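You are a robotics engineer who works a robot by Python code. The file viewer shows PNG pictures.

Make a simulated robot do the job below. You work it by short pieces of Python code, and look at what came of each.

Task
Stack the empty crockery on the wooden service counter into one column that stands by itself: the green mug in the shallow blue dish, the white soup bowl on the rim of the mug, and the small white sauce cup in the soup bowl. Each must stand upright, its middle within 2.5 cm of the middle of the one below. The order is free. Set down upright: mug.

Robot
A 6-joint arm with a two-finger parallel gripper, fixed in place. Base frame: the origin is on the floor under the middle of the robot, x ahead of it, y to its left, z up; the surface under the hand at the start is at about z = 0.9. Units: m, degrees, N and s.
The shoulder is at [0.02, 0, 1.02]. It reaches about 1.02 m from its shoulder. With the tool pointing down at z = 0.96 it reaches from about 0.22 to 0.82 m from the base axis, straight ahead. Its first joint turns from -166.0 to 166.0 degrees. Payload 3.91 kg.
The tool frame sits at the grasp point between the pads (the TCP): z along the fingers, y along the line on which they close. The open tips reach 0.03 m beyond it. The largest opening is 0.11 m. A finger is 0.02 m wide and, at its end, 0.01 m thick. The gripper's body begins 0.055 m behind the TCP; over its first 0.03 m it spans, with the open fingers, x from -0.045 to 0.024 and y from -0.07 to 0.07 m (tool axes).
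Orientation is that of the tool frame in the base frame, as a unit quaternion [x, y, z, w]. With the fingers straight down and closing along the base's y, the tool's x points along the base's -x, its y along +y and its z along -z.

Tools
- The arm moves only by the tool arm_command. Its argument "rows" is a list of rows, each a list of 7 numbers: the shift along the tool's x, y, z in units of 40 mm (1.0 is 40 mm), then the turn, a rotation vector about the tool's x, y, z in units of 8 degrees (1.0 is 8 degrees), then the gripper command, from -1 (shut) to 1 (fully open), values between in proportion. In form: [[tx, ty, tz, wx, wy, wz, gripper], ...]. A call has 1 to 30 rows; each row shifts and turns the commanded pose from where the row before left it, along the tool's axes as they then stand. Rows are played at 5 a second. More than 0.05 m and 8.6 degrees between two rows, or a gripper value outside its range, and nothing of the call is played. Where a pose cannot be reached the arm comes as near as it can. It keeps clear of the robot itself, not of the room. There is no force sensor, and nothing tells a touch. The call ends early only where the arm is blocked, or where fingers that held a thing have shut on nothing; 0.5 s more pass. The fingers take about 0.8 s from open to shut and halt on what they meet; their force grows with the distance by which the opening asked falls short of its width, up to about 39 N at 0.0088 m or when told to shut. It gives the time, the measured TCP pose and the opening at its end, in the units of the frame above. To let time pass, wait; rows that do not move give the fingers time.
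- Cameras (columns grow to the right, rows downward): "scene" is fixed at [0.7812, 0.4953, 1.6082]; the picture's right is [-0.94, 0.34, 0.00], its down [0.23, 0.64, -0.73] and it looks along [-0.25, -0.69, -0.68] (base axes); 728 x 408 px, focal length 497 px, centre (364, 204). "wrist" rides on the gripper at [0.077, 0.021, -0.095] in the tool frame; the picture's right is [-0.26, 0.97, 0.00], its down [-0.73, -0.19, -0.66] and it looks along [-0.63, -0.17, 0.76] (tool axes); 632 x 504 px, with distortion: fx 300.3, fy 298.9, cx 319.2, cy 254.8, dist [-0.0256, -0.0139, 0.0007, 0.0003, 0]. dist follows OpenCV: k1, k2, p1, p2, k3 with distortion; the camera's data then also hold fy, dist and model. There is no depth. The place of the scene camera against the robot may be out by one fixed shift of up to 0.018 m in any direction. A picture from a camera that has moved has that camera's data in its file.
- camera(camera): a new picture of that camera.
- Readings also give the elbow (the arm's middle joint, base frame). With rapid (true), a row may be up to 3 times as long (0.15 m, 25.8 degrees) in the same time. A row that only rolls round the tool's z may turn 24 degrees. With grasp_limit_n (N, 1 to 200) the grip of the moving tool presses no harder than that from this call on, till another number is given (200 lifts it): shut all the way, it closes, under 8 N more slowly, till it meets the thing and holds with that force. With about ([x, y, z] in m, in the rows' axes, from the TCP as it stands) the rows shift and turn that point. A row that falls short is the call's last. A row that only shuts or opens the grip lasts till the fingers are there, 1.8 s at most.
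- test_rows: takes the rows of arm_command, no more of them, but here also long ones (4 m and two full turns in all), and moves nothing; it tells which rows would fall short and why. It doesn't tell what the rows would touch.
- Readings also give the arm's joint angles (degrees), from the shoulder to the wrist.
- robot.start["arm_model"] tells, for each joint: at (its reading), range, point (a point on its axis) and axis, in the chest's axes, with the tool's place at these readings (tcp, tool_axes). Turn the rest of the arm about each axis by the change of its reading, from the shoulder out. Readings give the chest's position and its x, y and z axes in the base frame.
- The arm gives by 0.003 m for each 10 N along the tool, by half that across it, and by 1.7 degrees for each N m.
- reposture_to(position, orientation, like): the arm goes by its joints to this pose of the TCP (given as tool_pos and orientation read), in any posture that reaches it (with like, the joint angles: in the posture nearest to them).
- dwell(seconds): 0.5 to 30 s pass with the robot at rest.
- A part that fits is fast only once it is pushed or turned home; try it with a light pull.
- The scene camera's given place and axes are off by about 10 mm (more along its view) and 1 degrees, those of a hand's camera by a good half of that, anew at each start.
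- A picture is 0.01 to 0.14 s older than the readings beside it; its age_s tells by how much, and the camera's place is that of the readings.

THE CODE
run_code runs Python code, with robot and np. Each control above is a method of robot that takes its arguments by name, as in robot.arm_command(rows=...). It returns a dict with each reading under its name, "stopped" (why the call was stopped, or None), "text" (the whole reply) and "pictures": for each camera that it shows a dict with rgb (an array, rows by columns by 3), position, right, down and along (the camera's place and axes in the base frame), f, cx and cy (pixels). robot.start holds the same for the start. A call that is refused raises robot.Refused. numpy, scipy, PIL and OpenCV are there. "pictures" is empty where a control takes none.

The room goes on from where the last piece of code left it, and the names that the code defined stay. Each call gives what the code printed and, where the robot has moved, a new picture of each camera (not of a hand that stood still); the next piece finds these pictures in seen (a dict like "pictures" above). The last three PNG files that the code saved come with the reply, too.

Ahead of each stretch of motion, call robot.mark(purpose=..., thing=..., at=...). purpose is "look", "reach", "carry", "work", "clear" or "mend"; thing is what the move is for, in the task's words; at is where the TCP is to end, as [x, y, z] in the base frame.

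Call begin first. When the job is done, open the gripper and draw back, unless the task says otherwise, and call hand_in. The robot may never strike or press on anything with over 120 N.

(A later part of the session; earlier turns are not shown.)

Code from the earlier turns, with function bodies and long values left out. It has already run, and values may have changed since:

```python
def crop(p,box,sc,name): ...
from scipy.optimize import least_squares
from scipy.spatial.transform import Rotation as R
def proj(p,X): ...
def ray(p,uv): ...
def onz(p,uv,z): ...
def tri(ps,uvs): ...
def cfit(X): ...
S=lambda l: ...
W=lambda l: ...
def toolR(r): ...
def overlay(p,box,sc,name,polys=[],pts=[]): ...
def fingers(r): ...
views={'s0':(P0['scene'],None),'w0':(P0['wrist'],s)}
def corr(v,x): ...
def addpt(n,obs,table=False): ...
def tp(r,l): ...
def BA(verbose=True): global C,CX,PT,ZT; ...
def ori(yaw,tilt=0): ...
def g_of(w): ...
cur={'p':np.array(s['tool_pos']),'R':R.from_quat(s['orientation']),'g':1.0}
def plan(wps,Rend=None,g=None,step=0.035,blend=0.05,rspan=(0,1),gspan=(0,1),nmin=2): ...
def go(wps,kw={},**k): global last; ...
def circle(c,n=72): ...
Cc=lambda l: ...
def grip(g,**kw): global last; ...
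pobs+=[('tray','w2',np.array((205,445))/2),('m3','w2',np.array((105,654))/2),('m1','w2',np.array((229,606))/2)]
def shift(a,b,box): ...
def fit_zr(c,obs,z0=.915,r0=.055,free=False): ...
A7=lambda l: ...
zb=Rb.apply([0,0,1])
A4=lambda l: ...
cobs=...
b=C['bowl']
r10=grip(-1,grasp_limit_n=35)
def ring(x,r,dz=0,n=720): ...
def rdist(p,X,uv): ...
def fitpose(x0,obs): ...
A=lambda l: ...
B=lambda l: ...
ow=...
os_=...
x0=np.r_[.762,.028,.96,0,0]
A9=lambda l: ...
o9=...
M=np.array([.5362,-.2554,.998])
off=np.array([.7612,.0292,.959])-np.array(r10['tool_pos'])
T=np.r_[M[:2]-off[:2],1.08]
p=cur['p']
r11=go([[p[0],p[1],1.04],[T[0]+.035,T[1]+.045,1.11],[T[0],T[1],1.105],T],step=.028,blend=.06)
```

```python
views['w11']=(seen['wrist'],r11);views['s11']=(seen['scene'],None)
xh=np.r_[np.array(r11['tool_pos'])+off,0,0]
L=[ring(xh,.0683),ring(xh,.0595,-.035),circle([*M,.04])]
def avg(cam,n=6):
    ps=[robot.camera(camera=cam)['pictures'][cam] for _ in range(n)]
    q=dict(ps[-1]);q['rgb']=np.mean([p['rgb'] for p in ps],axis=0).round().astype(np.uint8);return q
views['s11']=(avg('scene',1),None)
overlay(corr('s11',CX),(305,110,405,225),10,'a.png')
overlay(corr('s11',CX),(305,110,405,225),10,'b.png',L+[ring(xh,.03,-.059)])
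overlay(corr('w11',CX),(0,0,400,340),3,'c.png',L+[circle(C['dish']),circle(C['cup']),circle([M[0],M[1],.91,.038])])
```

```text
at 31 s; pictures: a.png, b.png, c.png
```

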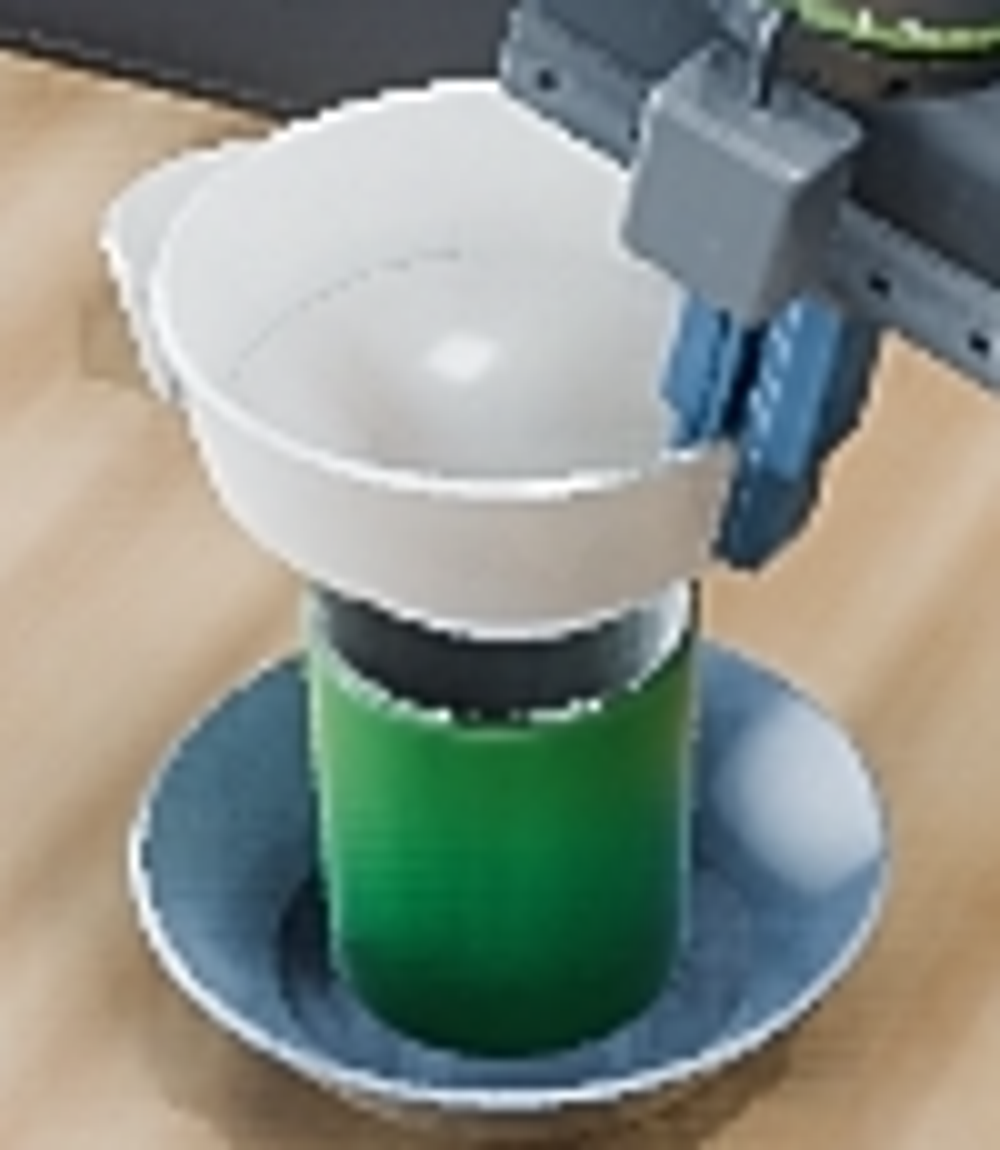

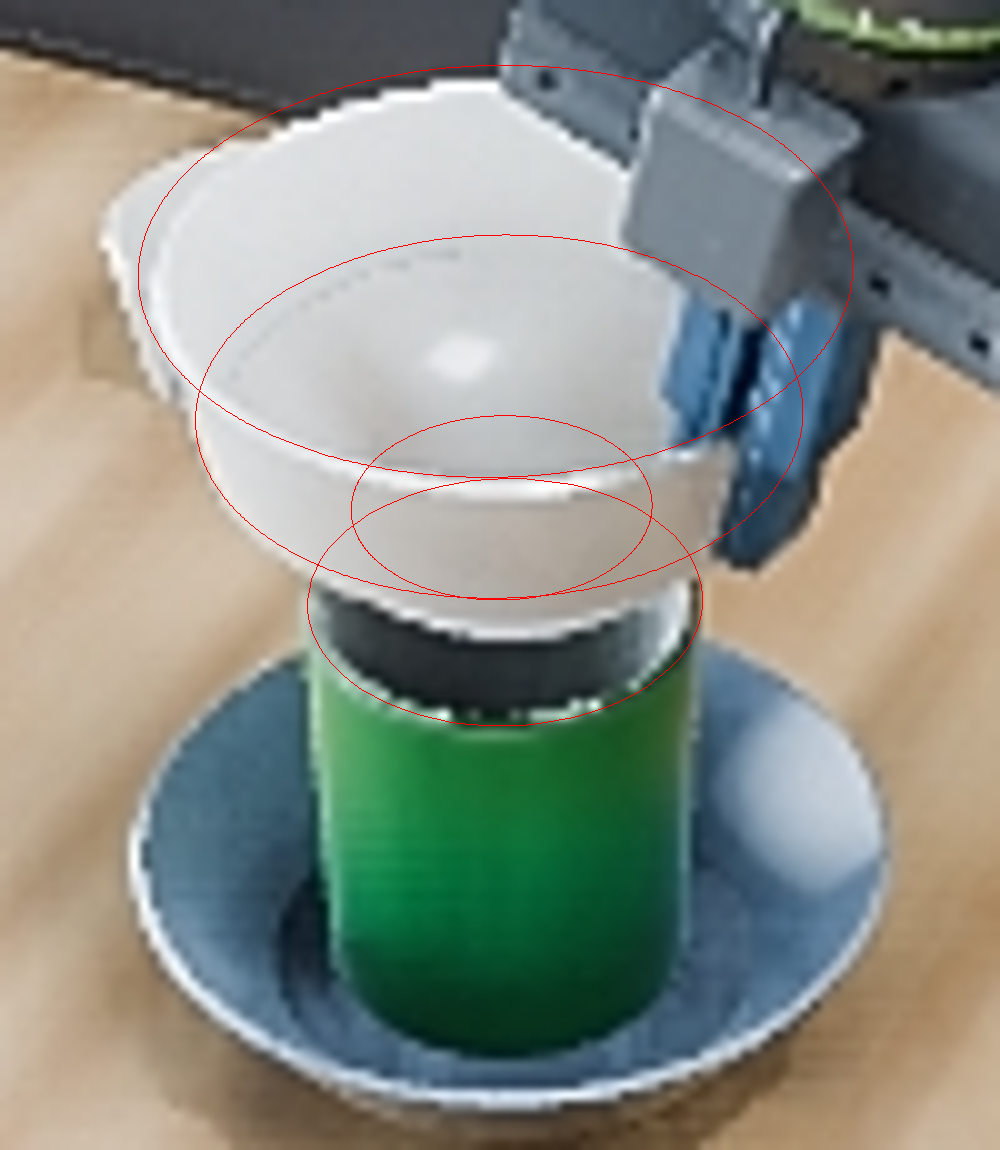

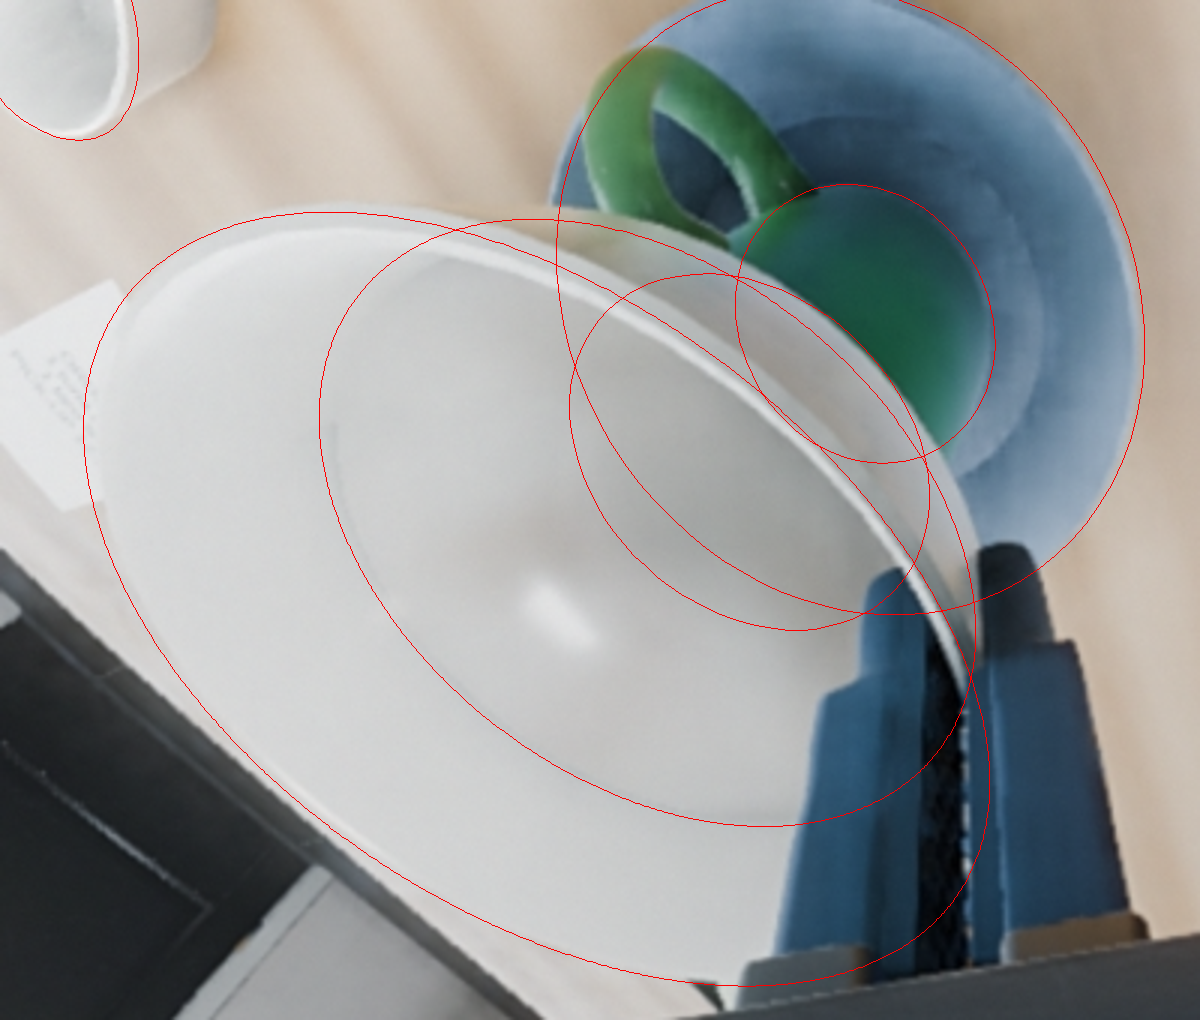

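```python
B=lambda l:np.array(l)/10+[305,110];A=lambda l:np.array(l)/3
ow=[('w11',A([(97,420),(108,345),(145,280),(210,232),(285,208),(360,203),(450,214),(548,244),(660,300),(758,368),(840,446),(908,533),(108,520),(138,597),(190,675),(250,748),(345,830),(465,908),(585,957),(695,980)]),.0683,0,1),
    ('w11',A([(443,261),(398,289),(333,432),(343,500),(375,583),(740,818)]),.0569,-.033,1)]
os_=[('s11',B([(148,290),(172,215),(270,135),(350,100),(440,82),(490,79),(180,375),(260,441),(380,483),(500,497),(620,485),(700,460)]),.0683,0,2),
     ('s11',B([(450,253),(380,262),(320,290),(270,330),(235,372)]),.0569,-.033,2)]
xw=fitpose(xh,ow);fitpose(xh,os_);xb=fitpose(xh,ow+os_)
print('pred',xh.round(4))
foot=B([(400,618),(440,632),(480,639),(520,641),(560,637),(600,626),(630,612)])
for r in(.03,.032,.034,.036,.038,.04): print(r,rdist(corr('s11',CX),ring(xb,r,-.0595),foot).round(1))
dw=A([(550,200),(575,115),(630,45),(700,3),(910,3),(1000,58),(1085,155),(1130,260),(1143,350),(1130,450),(1085,535),(1040,572)])
for z in(.931,.932,.933):print('dish',cfit(onz(corr('w11',CX),dw,z)))
print('mugbase',cfit(onz(corr('w11',CX),A([(830,185),(870,186),(915,208),(960,250),(987,305),(993,350),(982,405),(955,443)]),.91)))
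L=[ring(xb,.0683),ring(xb,.0595,-.036),ring(xb,.035,-.0595),circle([*M,.04])]
overlay(corr('s11',CX),(305,110,405,225),10,'b.png',L)
overlay(corr('w11',CX),(20,50,360,340),4,'a.png',[ring(xw,.0683)])
```

```text
c [ 0.5359 -0.2558  1.0787] tilt [ 0.02 -0.85] rms 0.44
c [ 0.5356 -0.2509  1.0799] tilt [-0.34  0.15] rms 0.34
c [ 0.5355 -0.255   1.0789] tilt [-0.26 -0.33] rms 1.21
pred [ 0.5363 -0.2559  1.0803  0.      0.    ]
0.03 [-3.  -3.  -3.1 -3.2 -3.4 -3.5 -3.6]
0.032 [-2.3 -2.4 -2.4 -2.6 -2.7 -2.8 -2.8]
0.034 [-1.6 -1.7 -1.8 -1.9 -2.1 -2.1 -2.1]
0.036 [-0.8 -1.  -1.1 -1.3 -1.4 -1.4 -1.3]
0.038 [-0.1 -0.3 -0.5 -0.6 -0.7 -0.7 -0.6]
0.04 [ 0.6  0.3  0.2  0.  -0.1  0.   0.1]
dish (array([ 0.5391331 , -0.25706842]), np.float64(0.08210111137849983), np.float64(0.0004394010905211705))
dish (array([ 0.5386492 , -0.25686025]), np.float64(0.08175118736447008), np.float64(0.0004375283144919013))
dish (array([ 0.5381653 , -0.25665209]), np.float64(0.08140126335043507), np.float64(0.0004356555384626371))
mugbase (array([ 0.53875415, -0.25700312]), np.float64(0.03984544525728389), np.float64(0.0001624094345654751))
at 31 s; pictures: b.png, a.png
```

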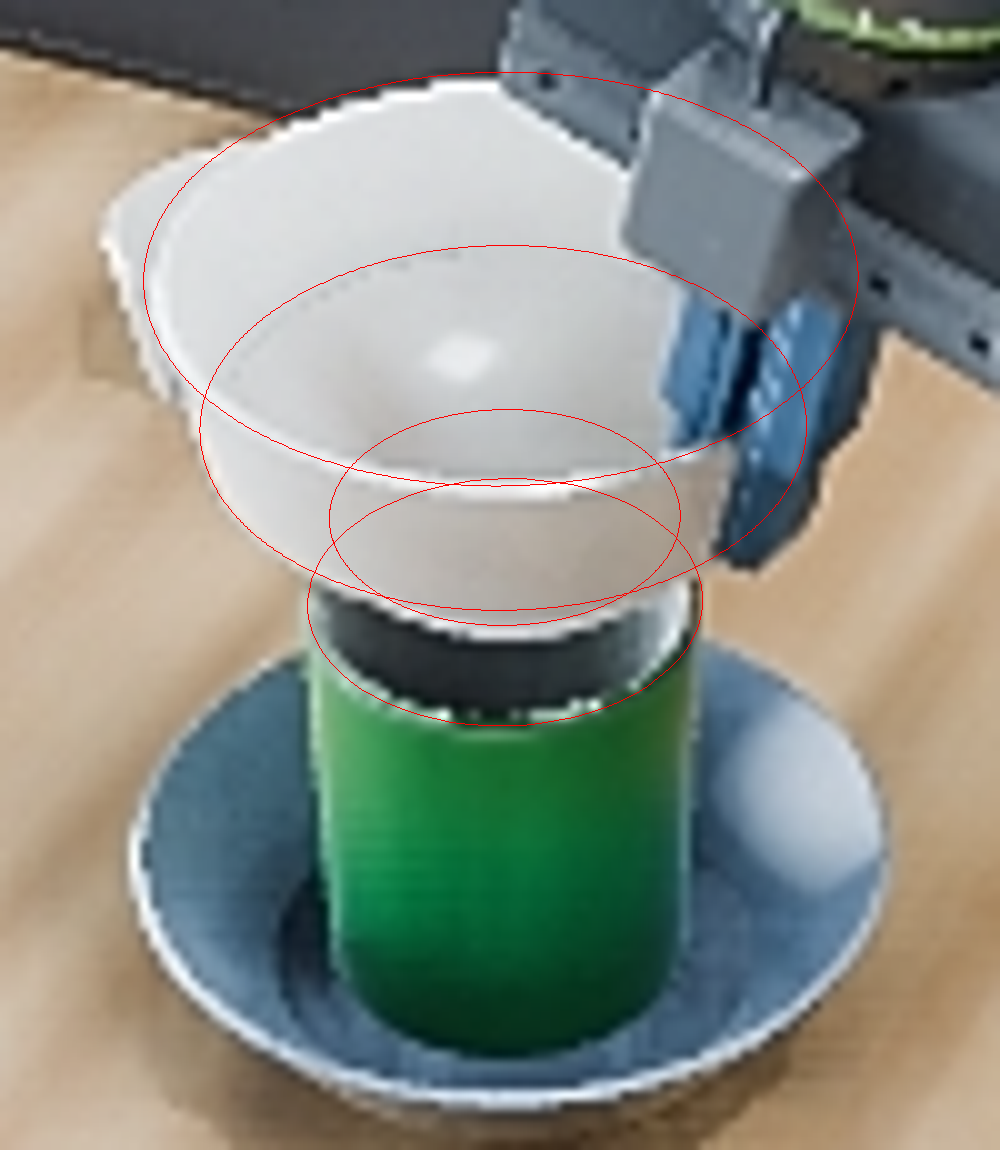

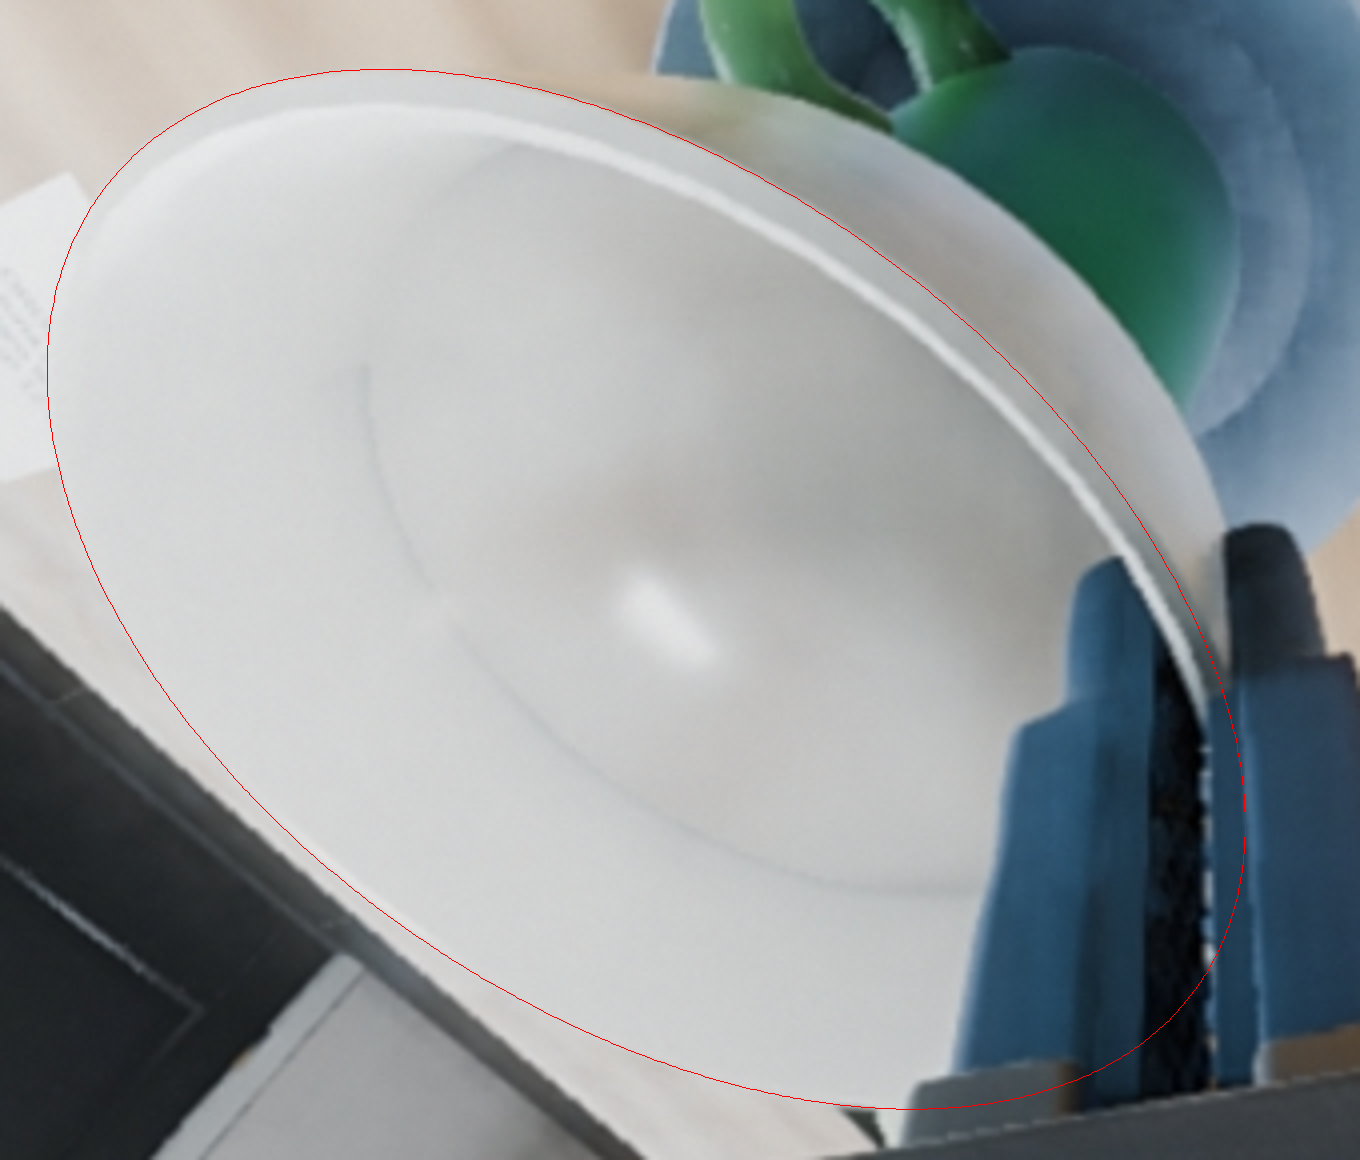

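```python
def bshift(a,b): return [shift(a,b,bx)[0].tolist() for bx in [(70,73,150,100),(100,135,150,230),(200,92,240,125)]]
r12=go([[T[0]+.001,T[1]-.001,1.0575]],step=.008)
w12=robot.camera(camera='wrist')['pictures']['wrist'];s12=robot.camera(camera='scene')['pictures']['scene']
views['w12']=(w12,r12);views['s12']=(s12,None)
print(bshift(views['w11'][0],w12))
overlay(corr('s12',CX),(305,110,405,225),10,'a.png')
overlay(corr('w12',CX),(20,50,360,340),4,'b.png')
```

```text
4 rows; stopped: None t 31.7 [0.508, -0.1978, 1.0588] err [ 0.0005 -0.0009  0.0013] rot [-0.14  0.09  0.09] w 0.0036
Traceback (most recent call last):
  File "code27", line 6, in <module>
    print(bshift(views['w11'][0],w12))
          ~~~~~~^^^^^^^^^^^^^^^^^^^^^
  File "code27", line 2, in bshift
    def bshift(a,b): return [shift(a,b,bx)[0].tolist() for bx in [(70,73,150,100),(100,135,150,230),(200,92,240,125)]]
                             ~~~~~^^^^^^^^
  File "code16", line 7, in shift
    cc,M=cv2.findTransformECC(f(a),f(b),M,cv2.MOTION_TRANSLATION);return M[:,2].round(2),round(cc,3)
         ~~~~~~~~~~~~~~~~~~~~^^^^^^^^^^^^^^^^^^^^^^^^^^^^^^^^^^^^
cv2.error: OpenCV(4.12.0) /io/opencv/modules/video/src/ecc.cpp:574: error: (-7:Iterations do not converge) NaN encountered. in function 'findTransformECC'
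at 32 s; pictures: scene, wrist
```

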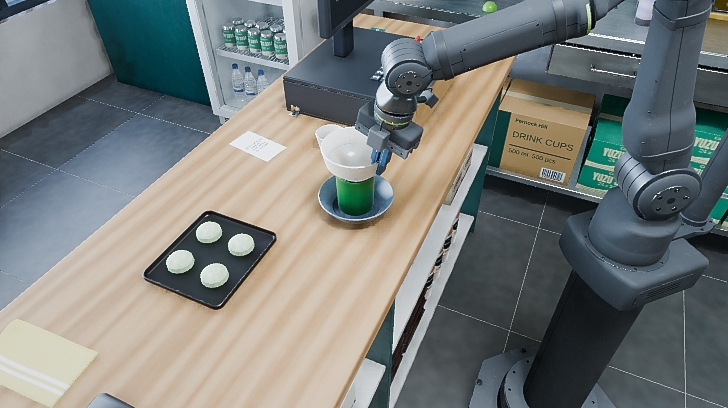

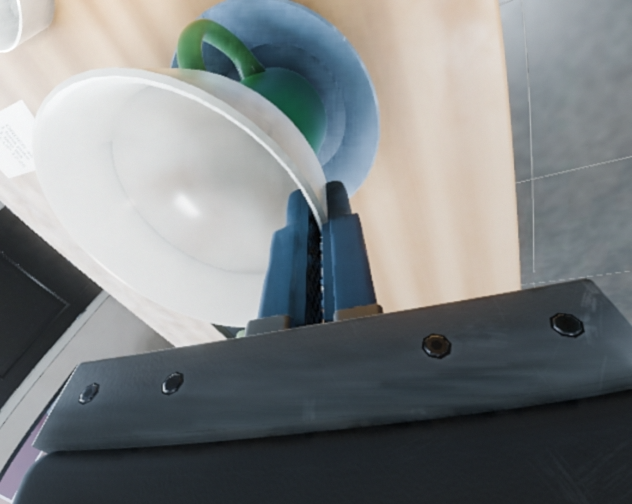

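```python
from scipy.ndimage import gaussian_filter, gaussian_filter1d
def ridge(p):
    g=gaussian_filter(p['rgb'].astype(float).mean(2),.8);o=[]
    for x0,x1 in[(80,110),(130,170),(190,230),(250,280)]:
        ys=[]
        for x in range(x0,x1):
            y0=int(np.interp(x,[70,95,120,150,180,220,250,280],[87,78.5,77.5,82,92,111,133,163]))
            d=-np.gradient(g[y0-6:y0+10,x]);i=np.argmax(d[1:-1])+1
            ys.append(y0-6+i+.5*(d[i-1]-d[i+1])/(d[i-1]-2*d[i]+d[i+1]))
        o.append(np.mean(ys))
    return np.array(o)
for v in('w10','w11','w12'):print(v,ridge(views[v][0]).round(2))
overlay(corr('s12',CX),(305,110,405,225),10,'a.png')
print(r11['text'],r12['text'])
```

```text
w10 [ 81.44  85.42 108.15 148.04]
w11 [ 81.47  85.29 108.   147.93]
w12 [ 81.6   85.31 108.   147.91]
time: 30.6
tool_pos: [0.5066, -0.1964, 1.08]
orientation: [-0.298, 0.948, -0.106, 0.032]
width: 0.0036
joint angles: [19.0, 19.8, 0.0, 87.2, -8.5, 62.9, -50.7]
elbow: [0.128, -0.0372, 1.4254]
joints allow a turn about the tool's z of: [220.0, -120.0]
chest position: [0.0006, -0.0001, 1.0194]
chest axes: [[1.0, 0.0, -0.0001], [0.0, 1.0, 0.0001], [0.0001, -0.0001, 1.0]] time: 31.7
tool_pos: [0.508, -0.1978, 1.0588]
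orientation: [-0.298, 0.948, -0.107, 0.033]
width: 0.0036
joint angles: [19.1, 21.1, 0.0, 88.8, -8.8, 60.1, -50.3]
elbow: [0.1375, -0.0383, 1.4232]
joints allow a turn about the tool's z of: [220.0, -120.0]
chest position: [0.0004, 0.0, 1.0194]
chest axes: [[1.0, 0.0, 0.0001], [0.0, 1.0, 0.0], [-0.0001, 0.0, 1.0]]
at 32 s; pictures: a.png
```

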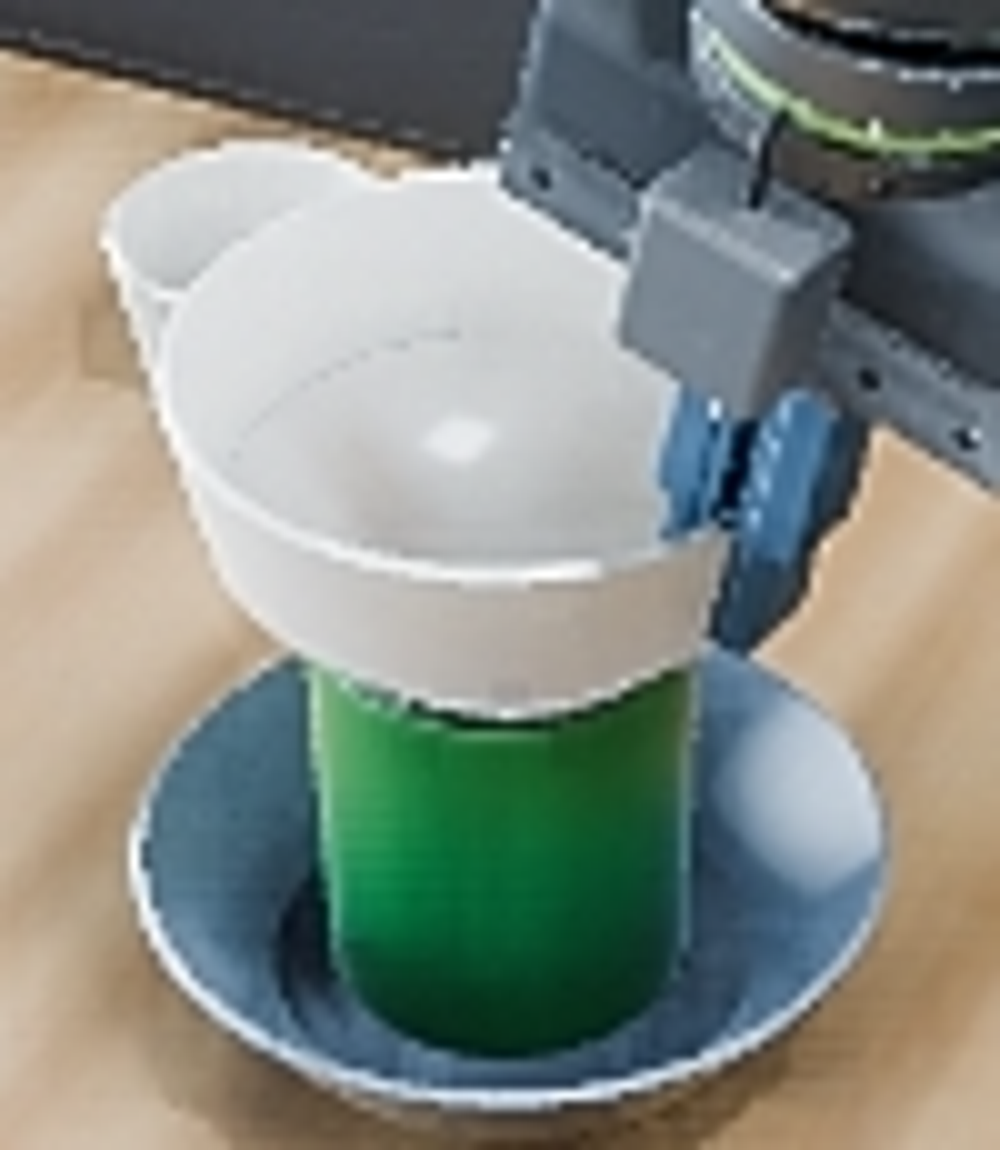

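```python
r13=go([cur['p']+[0,0,-.0025]],nmin=1)
views['w13']=(robot.camera(camera='wrist')['pictures']['wrist'],r13);views['s13']=(robot.camera(camera='scene')['pictures']['scene'],None)
print(ridge(views['w13'][0]).round(2),r13['joint angles'])
overlay(corr('s13',CX),(305,110,405,225),10,'a.png')
```

```text
1 rows; stopped: None t 32.2 [0.5087, -0.1973, 1.0591] err [ 0.0012 -0.0004  0.0041] rot [0.07 0.16 0.08] w 0.0036
[ 81.37  85.29 107.97 147.86] [19.0, 21.1, 0.0, 88.7, -9.0, 60.0, -50.1]
at 32 s; pictures: scene, wrist, a.png
```

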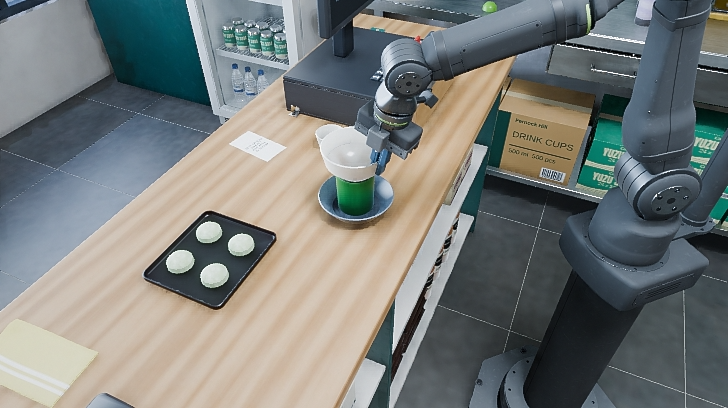

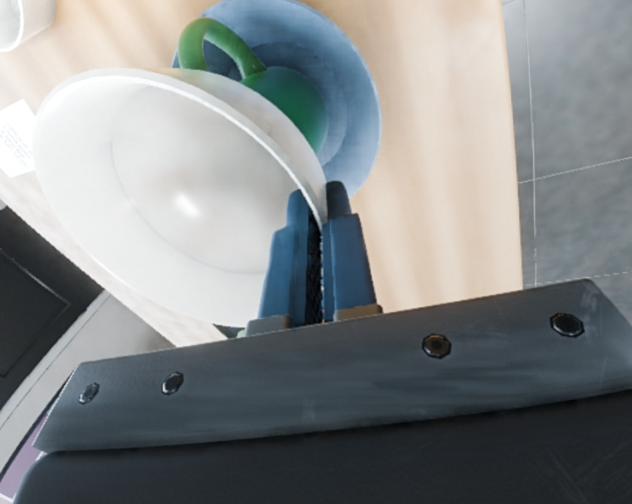

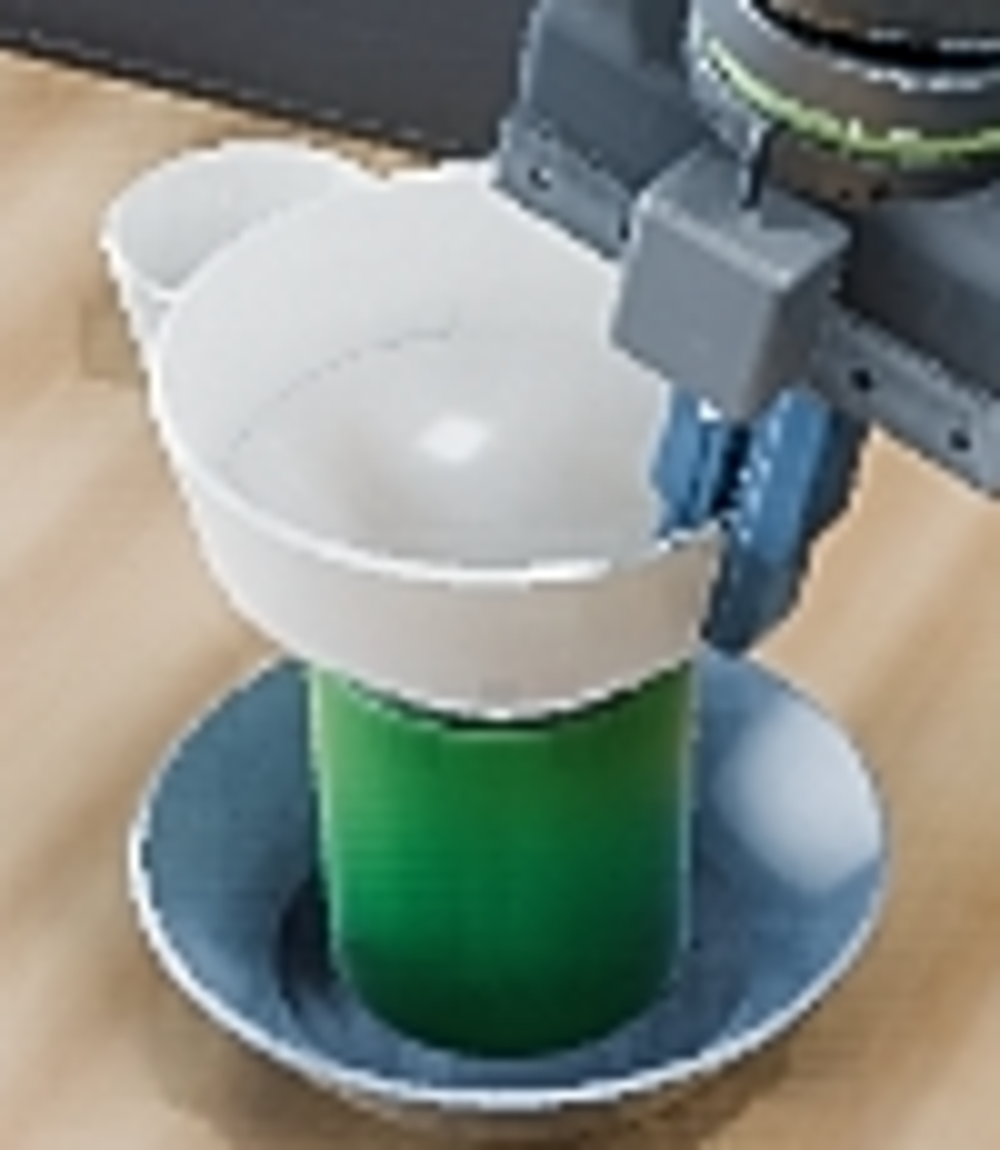

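```python
robot.mark(purpose='clear',thing='white soup bowl',at=(cur['p']+[0,0,.002]-zb*.06).round(4).tolist())
d=cur['R'].inv().apply([0,0,.002])/.04
last=robot.arm_command(rows=[[*map(float,d),0,0,0,-1],[0,0,0,0,0,0,g_of(.034)]]);cur['p']=cur['p']+[0,0,.002];cur['g']=g_of(.034)
r14=last;print(last['text'])
views['w14']=(robot.camera(camera='wrist')['pictures']['wrist'],r14);views['s14']=(robot.camera(camera='scene')['pictures']['scene'],None)
overlay(corr('s14',CX),(305,110,405,225),10,'a.png')
overlay(corr('w14',CX),(20,50,360,340),4,'b.png',[ring(np.r_[np.array(r14['tool_pos'])+xw[:3]-r11['tool_pos'],xw[3:]],.0683)])
s0=corr('s0',CX)
reg=onz(s0,[(287,110),(411,140)],.899);print('register foot',reg)
for z in(.98,.99,1.0,1.01):print(z,onz(s0,[(284,78),(413,108)],z).round(3).tolist())
c=C['cup']
print(fit_zr(c,[('s8',np.array([(165,318),(195,335),(245,343),(300,334),(335,310)])/8+[300,110]),('w0',W([(160,280),(195,281),(230,297),(253,335)]))],.9,.03))
```

```text
time: 33.1
tool_pos: [0.5093, -0.1971, 1.0563]
orientation: [-0.298, 0.948, -0.109, 0.033]
width: 0.0334
joint angles: [19.0, 21.2, 0.0, 88.9, -9.0, 59.8, -50.0]
elbow: [0.1382, -0.0401, 1.4213]
joints allow a turn about the tool's z of: [220.0, -120.0]
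chest position: [0.0005, 0.0, 1.0194]
chest axes: [[1.0, 0.0, 0.0], [0.0, 1.0, 0.0], [0.0, 0.0, 1.0]]
register foot [[ 0.58263222 -0.68634932  0.899     ]
 [ 0.32496006 -0.43582948  0.899     ]]
0.98 [[0.575, -0.714, 0.98], [0.317, -0.453, 0.98]]
0.99 [[0.578, -0.695, 0.99], [0.324, -0.439, 0.99]]
1.0 [[0.581, -0.677, 1.0], [0.331, -0.424, 1.0]]
1.01 [[0.585, -0.658, 1.01], [0.339, -0.41, 1.01]]
(array([0.8968, 0.0278]), np.float64(0.001))
at 33 s; pictures: scene, wrist, a.png, b.png
```

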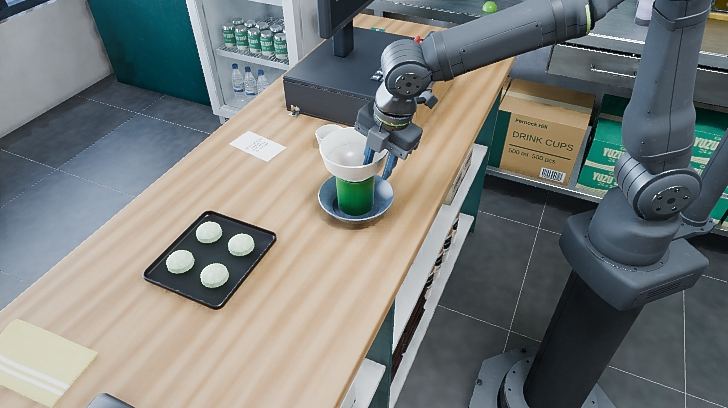

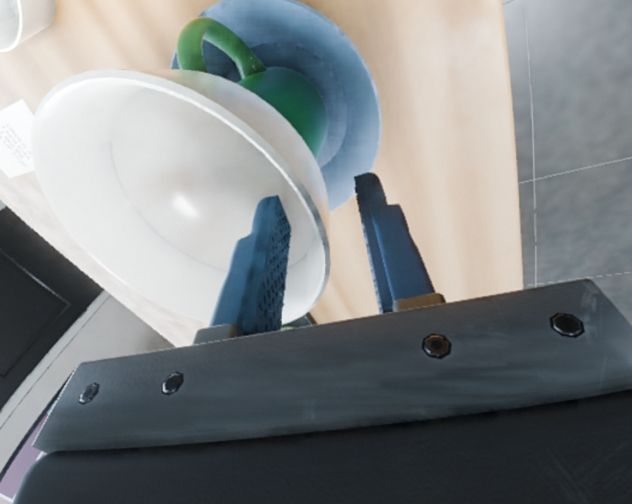

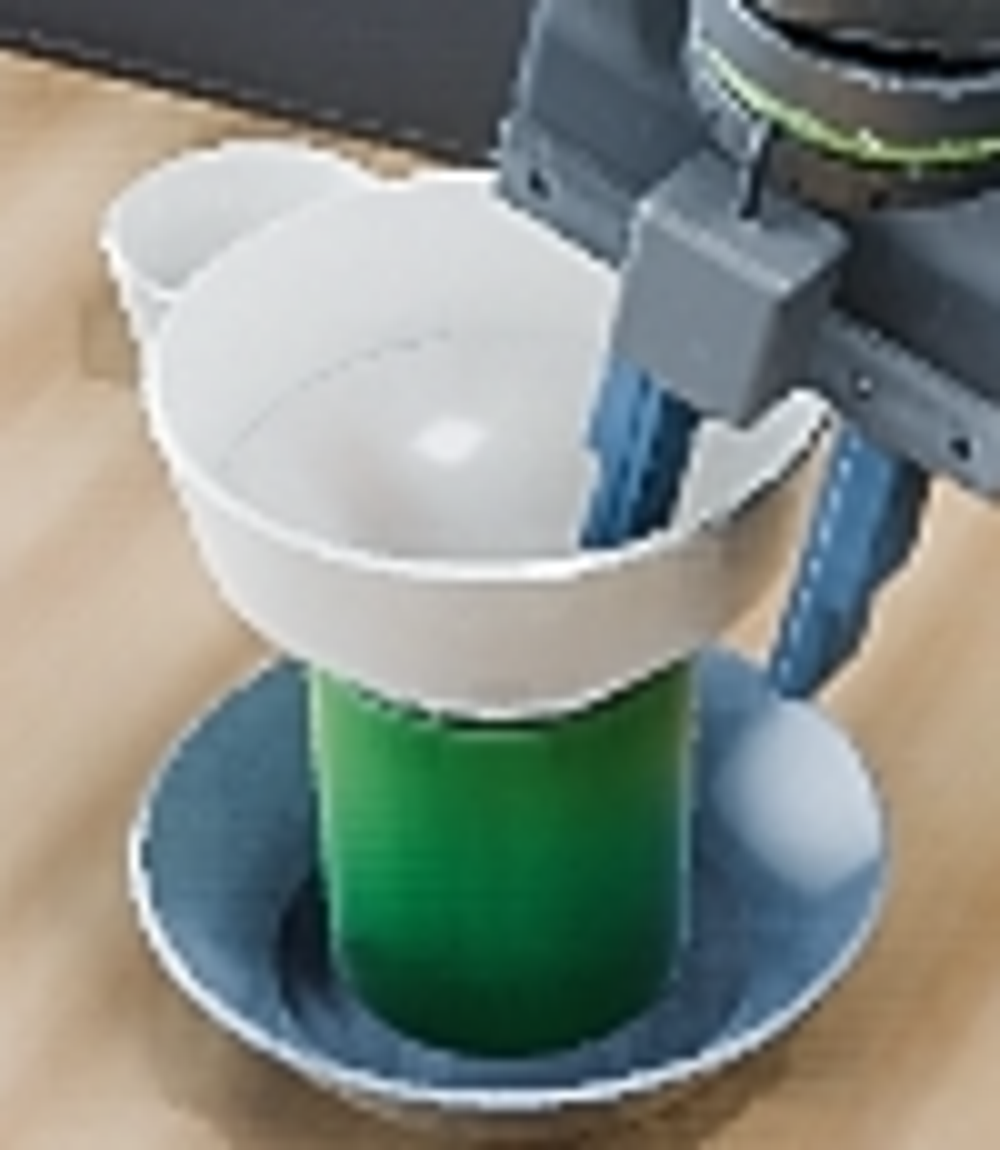

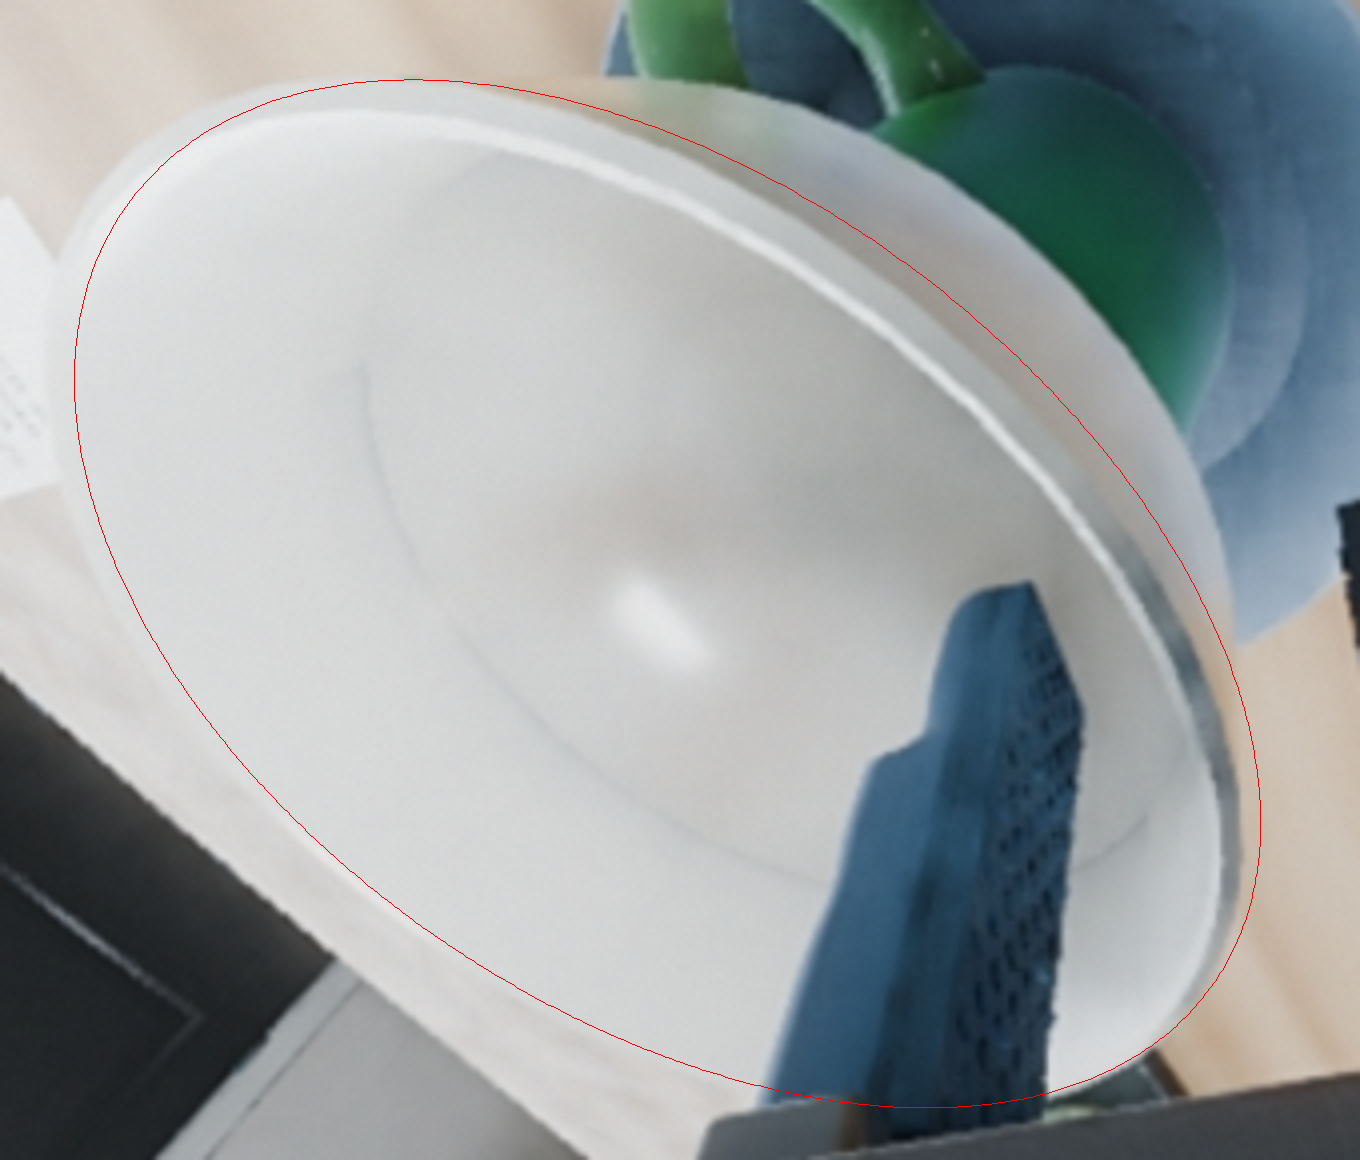

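```python
A=lambda l:np.array(l)/4+[20,50]
ow=[('w14',A([(47,350),(65,245),(125,160),(210,105),(320,77),(430,80),(550,105),(680,153),(800,220),(920,305),(1030,412),(1120,530),(1195,670),(1235,800),(1238,900),(1205,1000),(1140,1068),(1060,1102),(750,1090),(580,1027),(420,935),(290,825),(170,690),(90,560)]),.0683,0,1),
    ('w14',A([(490,165),(363,375),(378,470),(420,580),(520,708),(620,788),(720,848),(810,883),(1090,860),(1140,822)]),.0569,-.033,1)]
os_=[('s14',B([(143,380),(175,295),(270,220),(420,172),(480,169),(180,465),(260,527),(380,570),(500,582),(620,563),(720,520),(800,455),(830,410)]),.0683,0,2)]
xw2=fitpose(xw-[0,0,.02,0,0],ow);fitpose(xw2,os_);xb2=fitpose(xw2,ow+os_)
def intool(v,uv,xt):
    p=corr(v,CX);r=views[v][1];T_=toolR(r);o=T_.T@(p['position']-r['tool_pos']);d=ray(p,uv)@T_
    X=o+d*((xt-o[0])/d[:,0])[:,None];X[:,1]=abs(X[:,1])-r['width']/2;return X.round(4)
for xt in(.01,.006):
    print(intool('w10',A([(1290,535),(1322,650),(1352,657),(1075,590),(1062,708),(1015,735),(955,1070)]),xt))
print(intool('w0',[(473,155),(497,178),(513,179),(550,218),(597,261)],.008))
```

```text
c [ 0.5381 -0.2582  1.0576] tilt [ 1.07 -0.02] rms 0.89
c [ 0.5328 -0.271   1.0451] tilt [-0.32  0.12] rms 0.39
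c [ 0.5381 -0.258   1.0575] tilt [0.82 0.05] rms 1.24
[[ 0.01    0.0087  0.028 ]
 [ 0.01    0.0101  0.0041]
 [ 0.01    0.0127  0.0018]
 [ 0.01    0.0131  0.0276]
 [ 0.01    0.0127  0.0044]
 [ 0.01    0.0173  0.0016]
 [ 0.01    0.0174 -0.0387]]
[[ 0.006   0.0083  0.0356]
 [ 0.006   0.0099  0.0102]
 [ 0.006   0.0127  0.0077]
 [ 0.006   0.015   0.0352]
 [ 0.006   0.0146  0.0105]
 [ 0.006   0.0195  0.0076]
 [ 0.006   0.0196 -0.0353]]
[[ 0.008   0.0116  0.0277]
 [ 0.008   0.0118  0.0068]
 [ 0.008   0.016   0.004 ]
 [ 0.008   0.015  -0.0199]
 [ 0.008   0.0157 -0.0388]]
at 33 s; pictures: none, as the robot has not moved
```

```python
c=C['cup'];p=cur['p']
robot.mark(purpose='reach',thing='small white sauce cup',at=[float(c[0]),float(c[1]),0.95])
r15=go([p-zb*.08,[c[0],c[1],1.125],[c[0],c[1],1.005]],Rend=ori(35),g=g_of(.10),rspan=(.18,.7),gspan=(.25,.75),step=.033,blend=.04)
```

```text
20 rows; stopped: None t 37.5 [0.5221, -0.485, 1.0035] err [ 0.0021  0.0009 -0.0015] rot [ 0.11  0.03 -0.02] w 0.1004
at 38 s; pictures: scene, wrist
```

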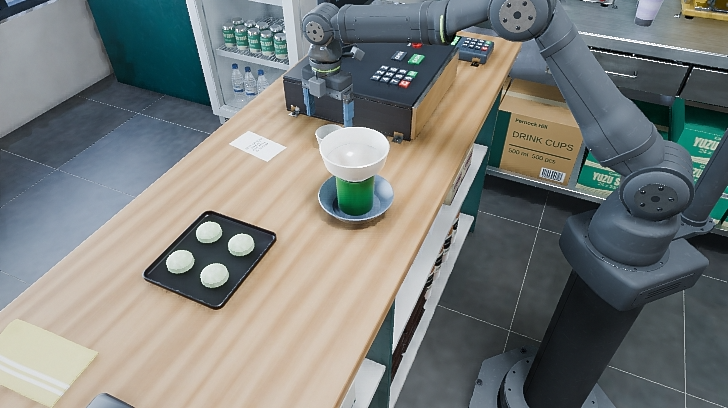

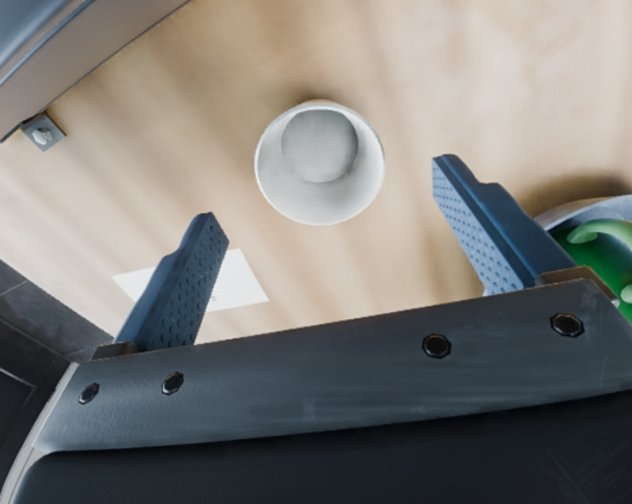

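```python
views['w15']=(seen['wrist'],r15);views['s15']=(seen['scene'],None)
overlay(corr('w15',CX),(235,80,405,245),6,'a.png',[circle(C['cup'])])
overlay(corr('s15',CX),(285,40,405,230),6,'b.png',fingers(r15))
```

```text
at 38 s; pictures: a.png, b.png
```

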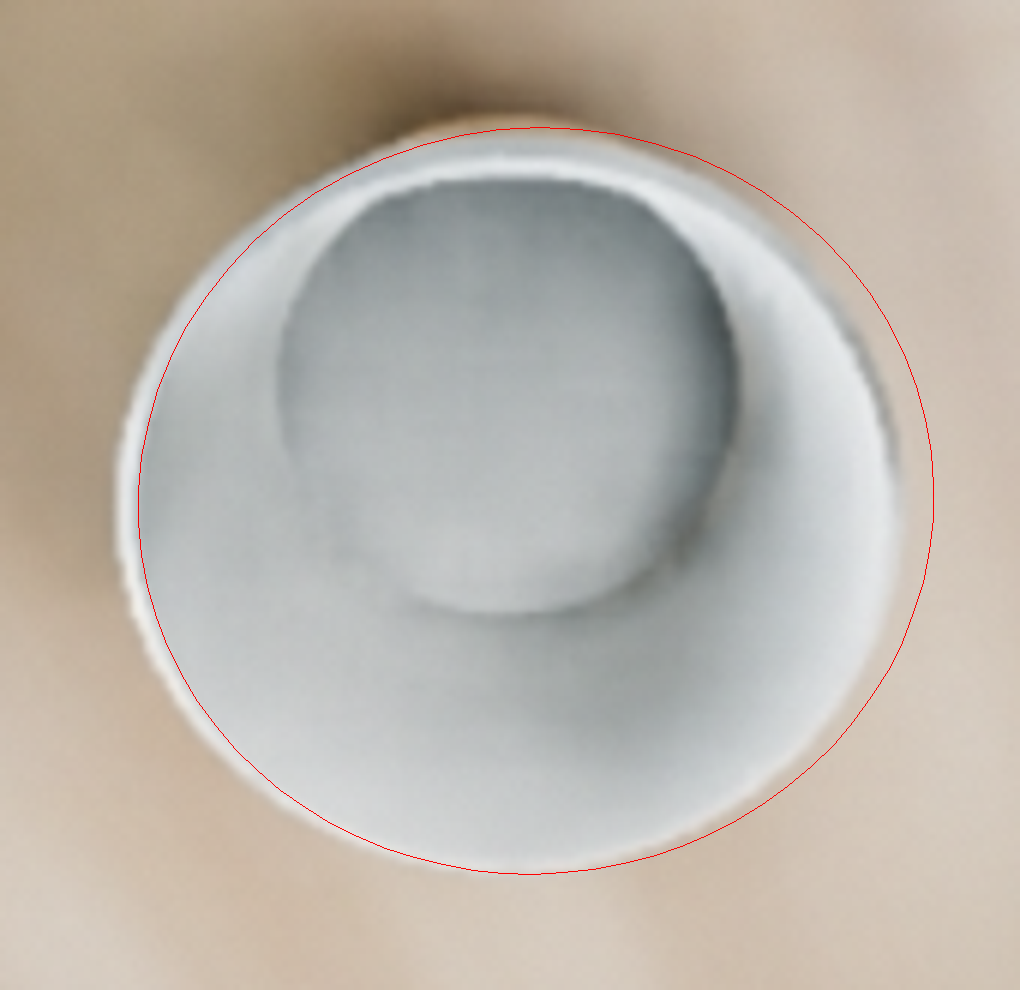

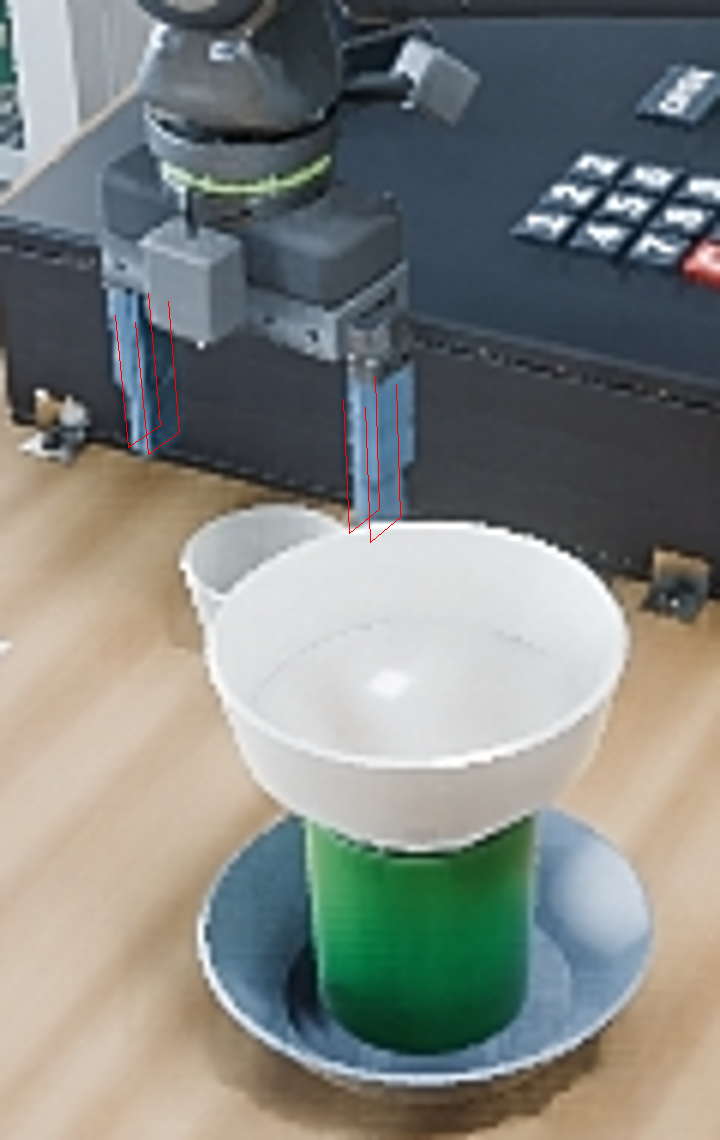

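```python
uv=np.array([(113,495),(140,375),(215,257),(320,178),(420,143),(510,134),(620,147),(730,198),(830,295),(885,400),(903,510),(875,640),(790,765),(660,848),(510,873),(370,848),(240,773),(145,645)])/6+[235,80]
cobs.append(('cup','w15',uv))
pobs+=[('paperA','w15',np.array((240.5,249.5))),('paperB','w15',np.array((112,276)))][:1]
BA(False);c=C['cup'];print(c.round(4),ZT)
cc,rr,e=cfit(onz(corr('w15',CX),uv,c[2]));print(cc,rr,e)
tg=cc-.6*(np.array(r15['tool_pos'])-cur['p'])[:2];print(tg)
assert np.linalg.norm(tg-cur['p'][:2])<.006
robot.mark(purpose='reach',thing='small white sauce cup',at=[float(tg[0]),float(tg[1]),0.950])
r16=go([[tg[0],tg[1],.950]],step=.02)
```

```text
[ 0.5216 -0.4879  0.9366  0.0366] 0.8984776904902602
[ 0.52161591 -0.48782726] 0.03663805464729594 0.00018600957061548265
[ 0.52036071 -0.48836671]
4 rows; stopped: None t 38.7 [0.5237, -0.4862, 0.9485] err [ 0.0033  0.0022 -0.0015] rot [ 0.    0.   -0.02] w 0.1004
at 39 s; pictures: scene, wrist
```

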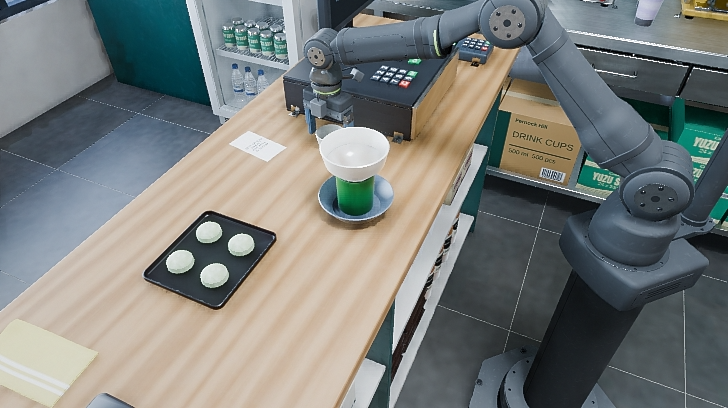

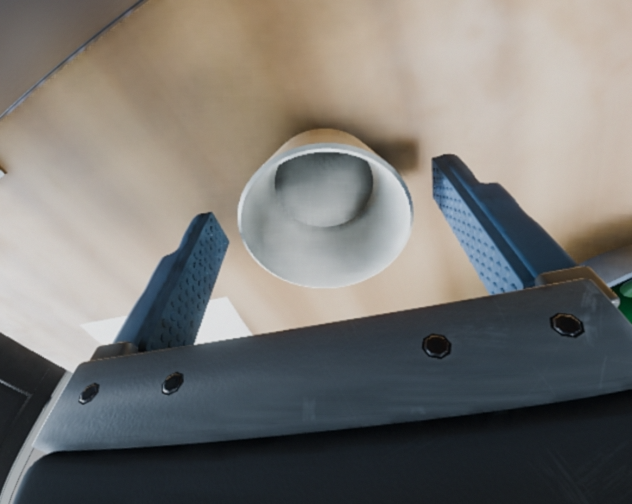

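```python
views['w16']=(seen['wrist'],r16);views['s16']=(seen['scene'],None)
t=r16['tool_pos']
overlay(corr('w16',CX),(190,110,460,310),5,'a.png',[circle([t[0],t[1],c[2],c[3]])]+fingers(r16))
overlay(corr('s16',CX),(285,40,405,160),8,'b.png')
```

```text
at 39 s; pictures: a.png, b.png
```

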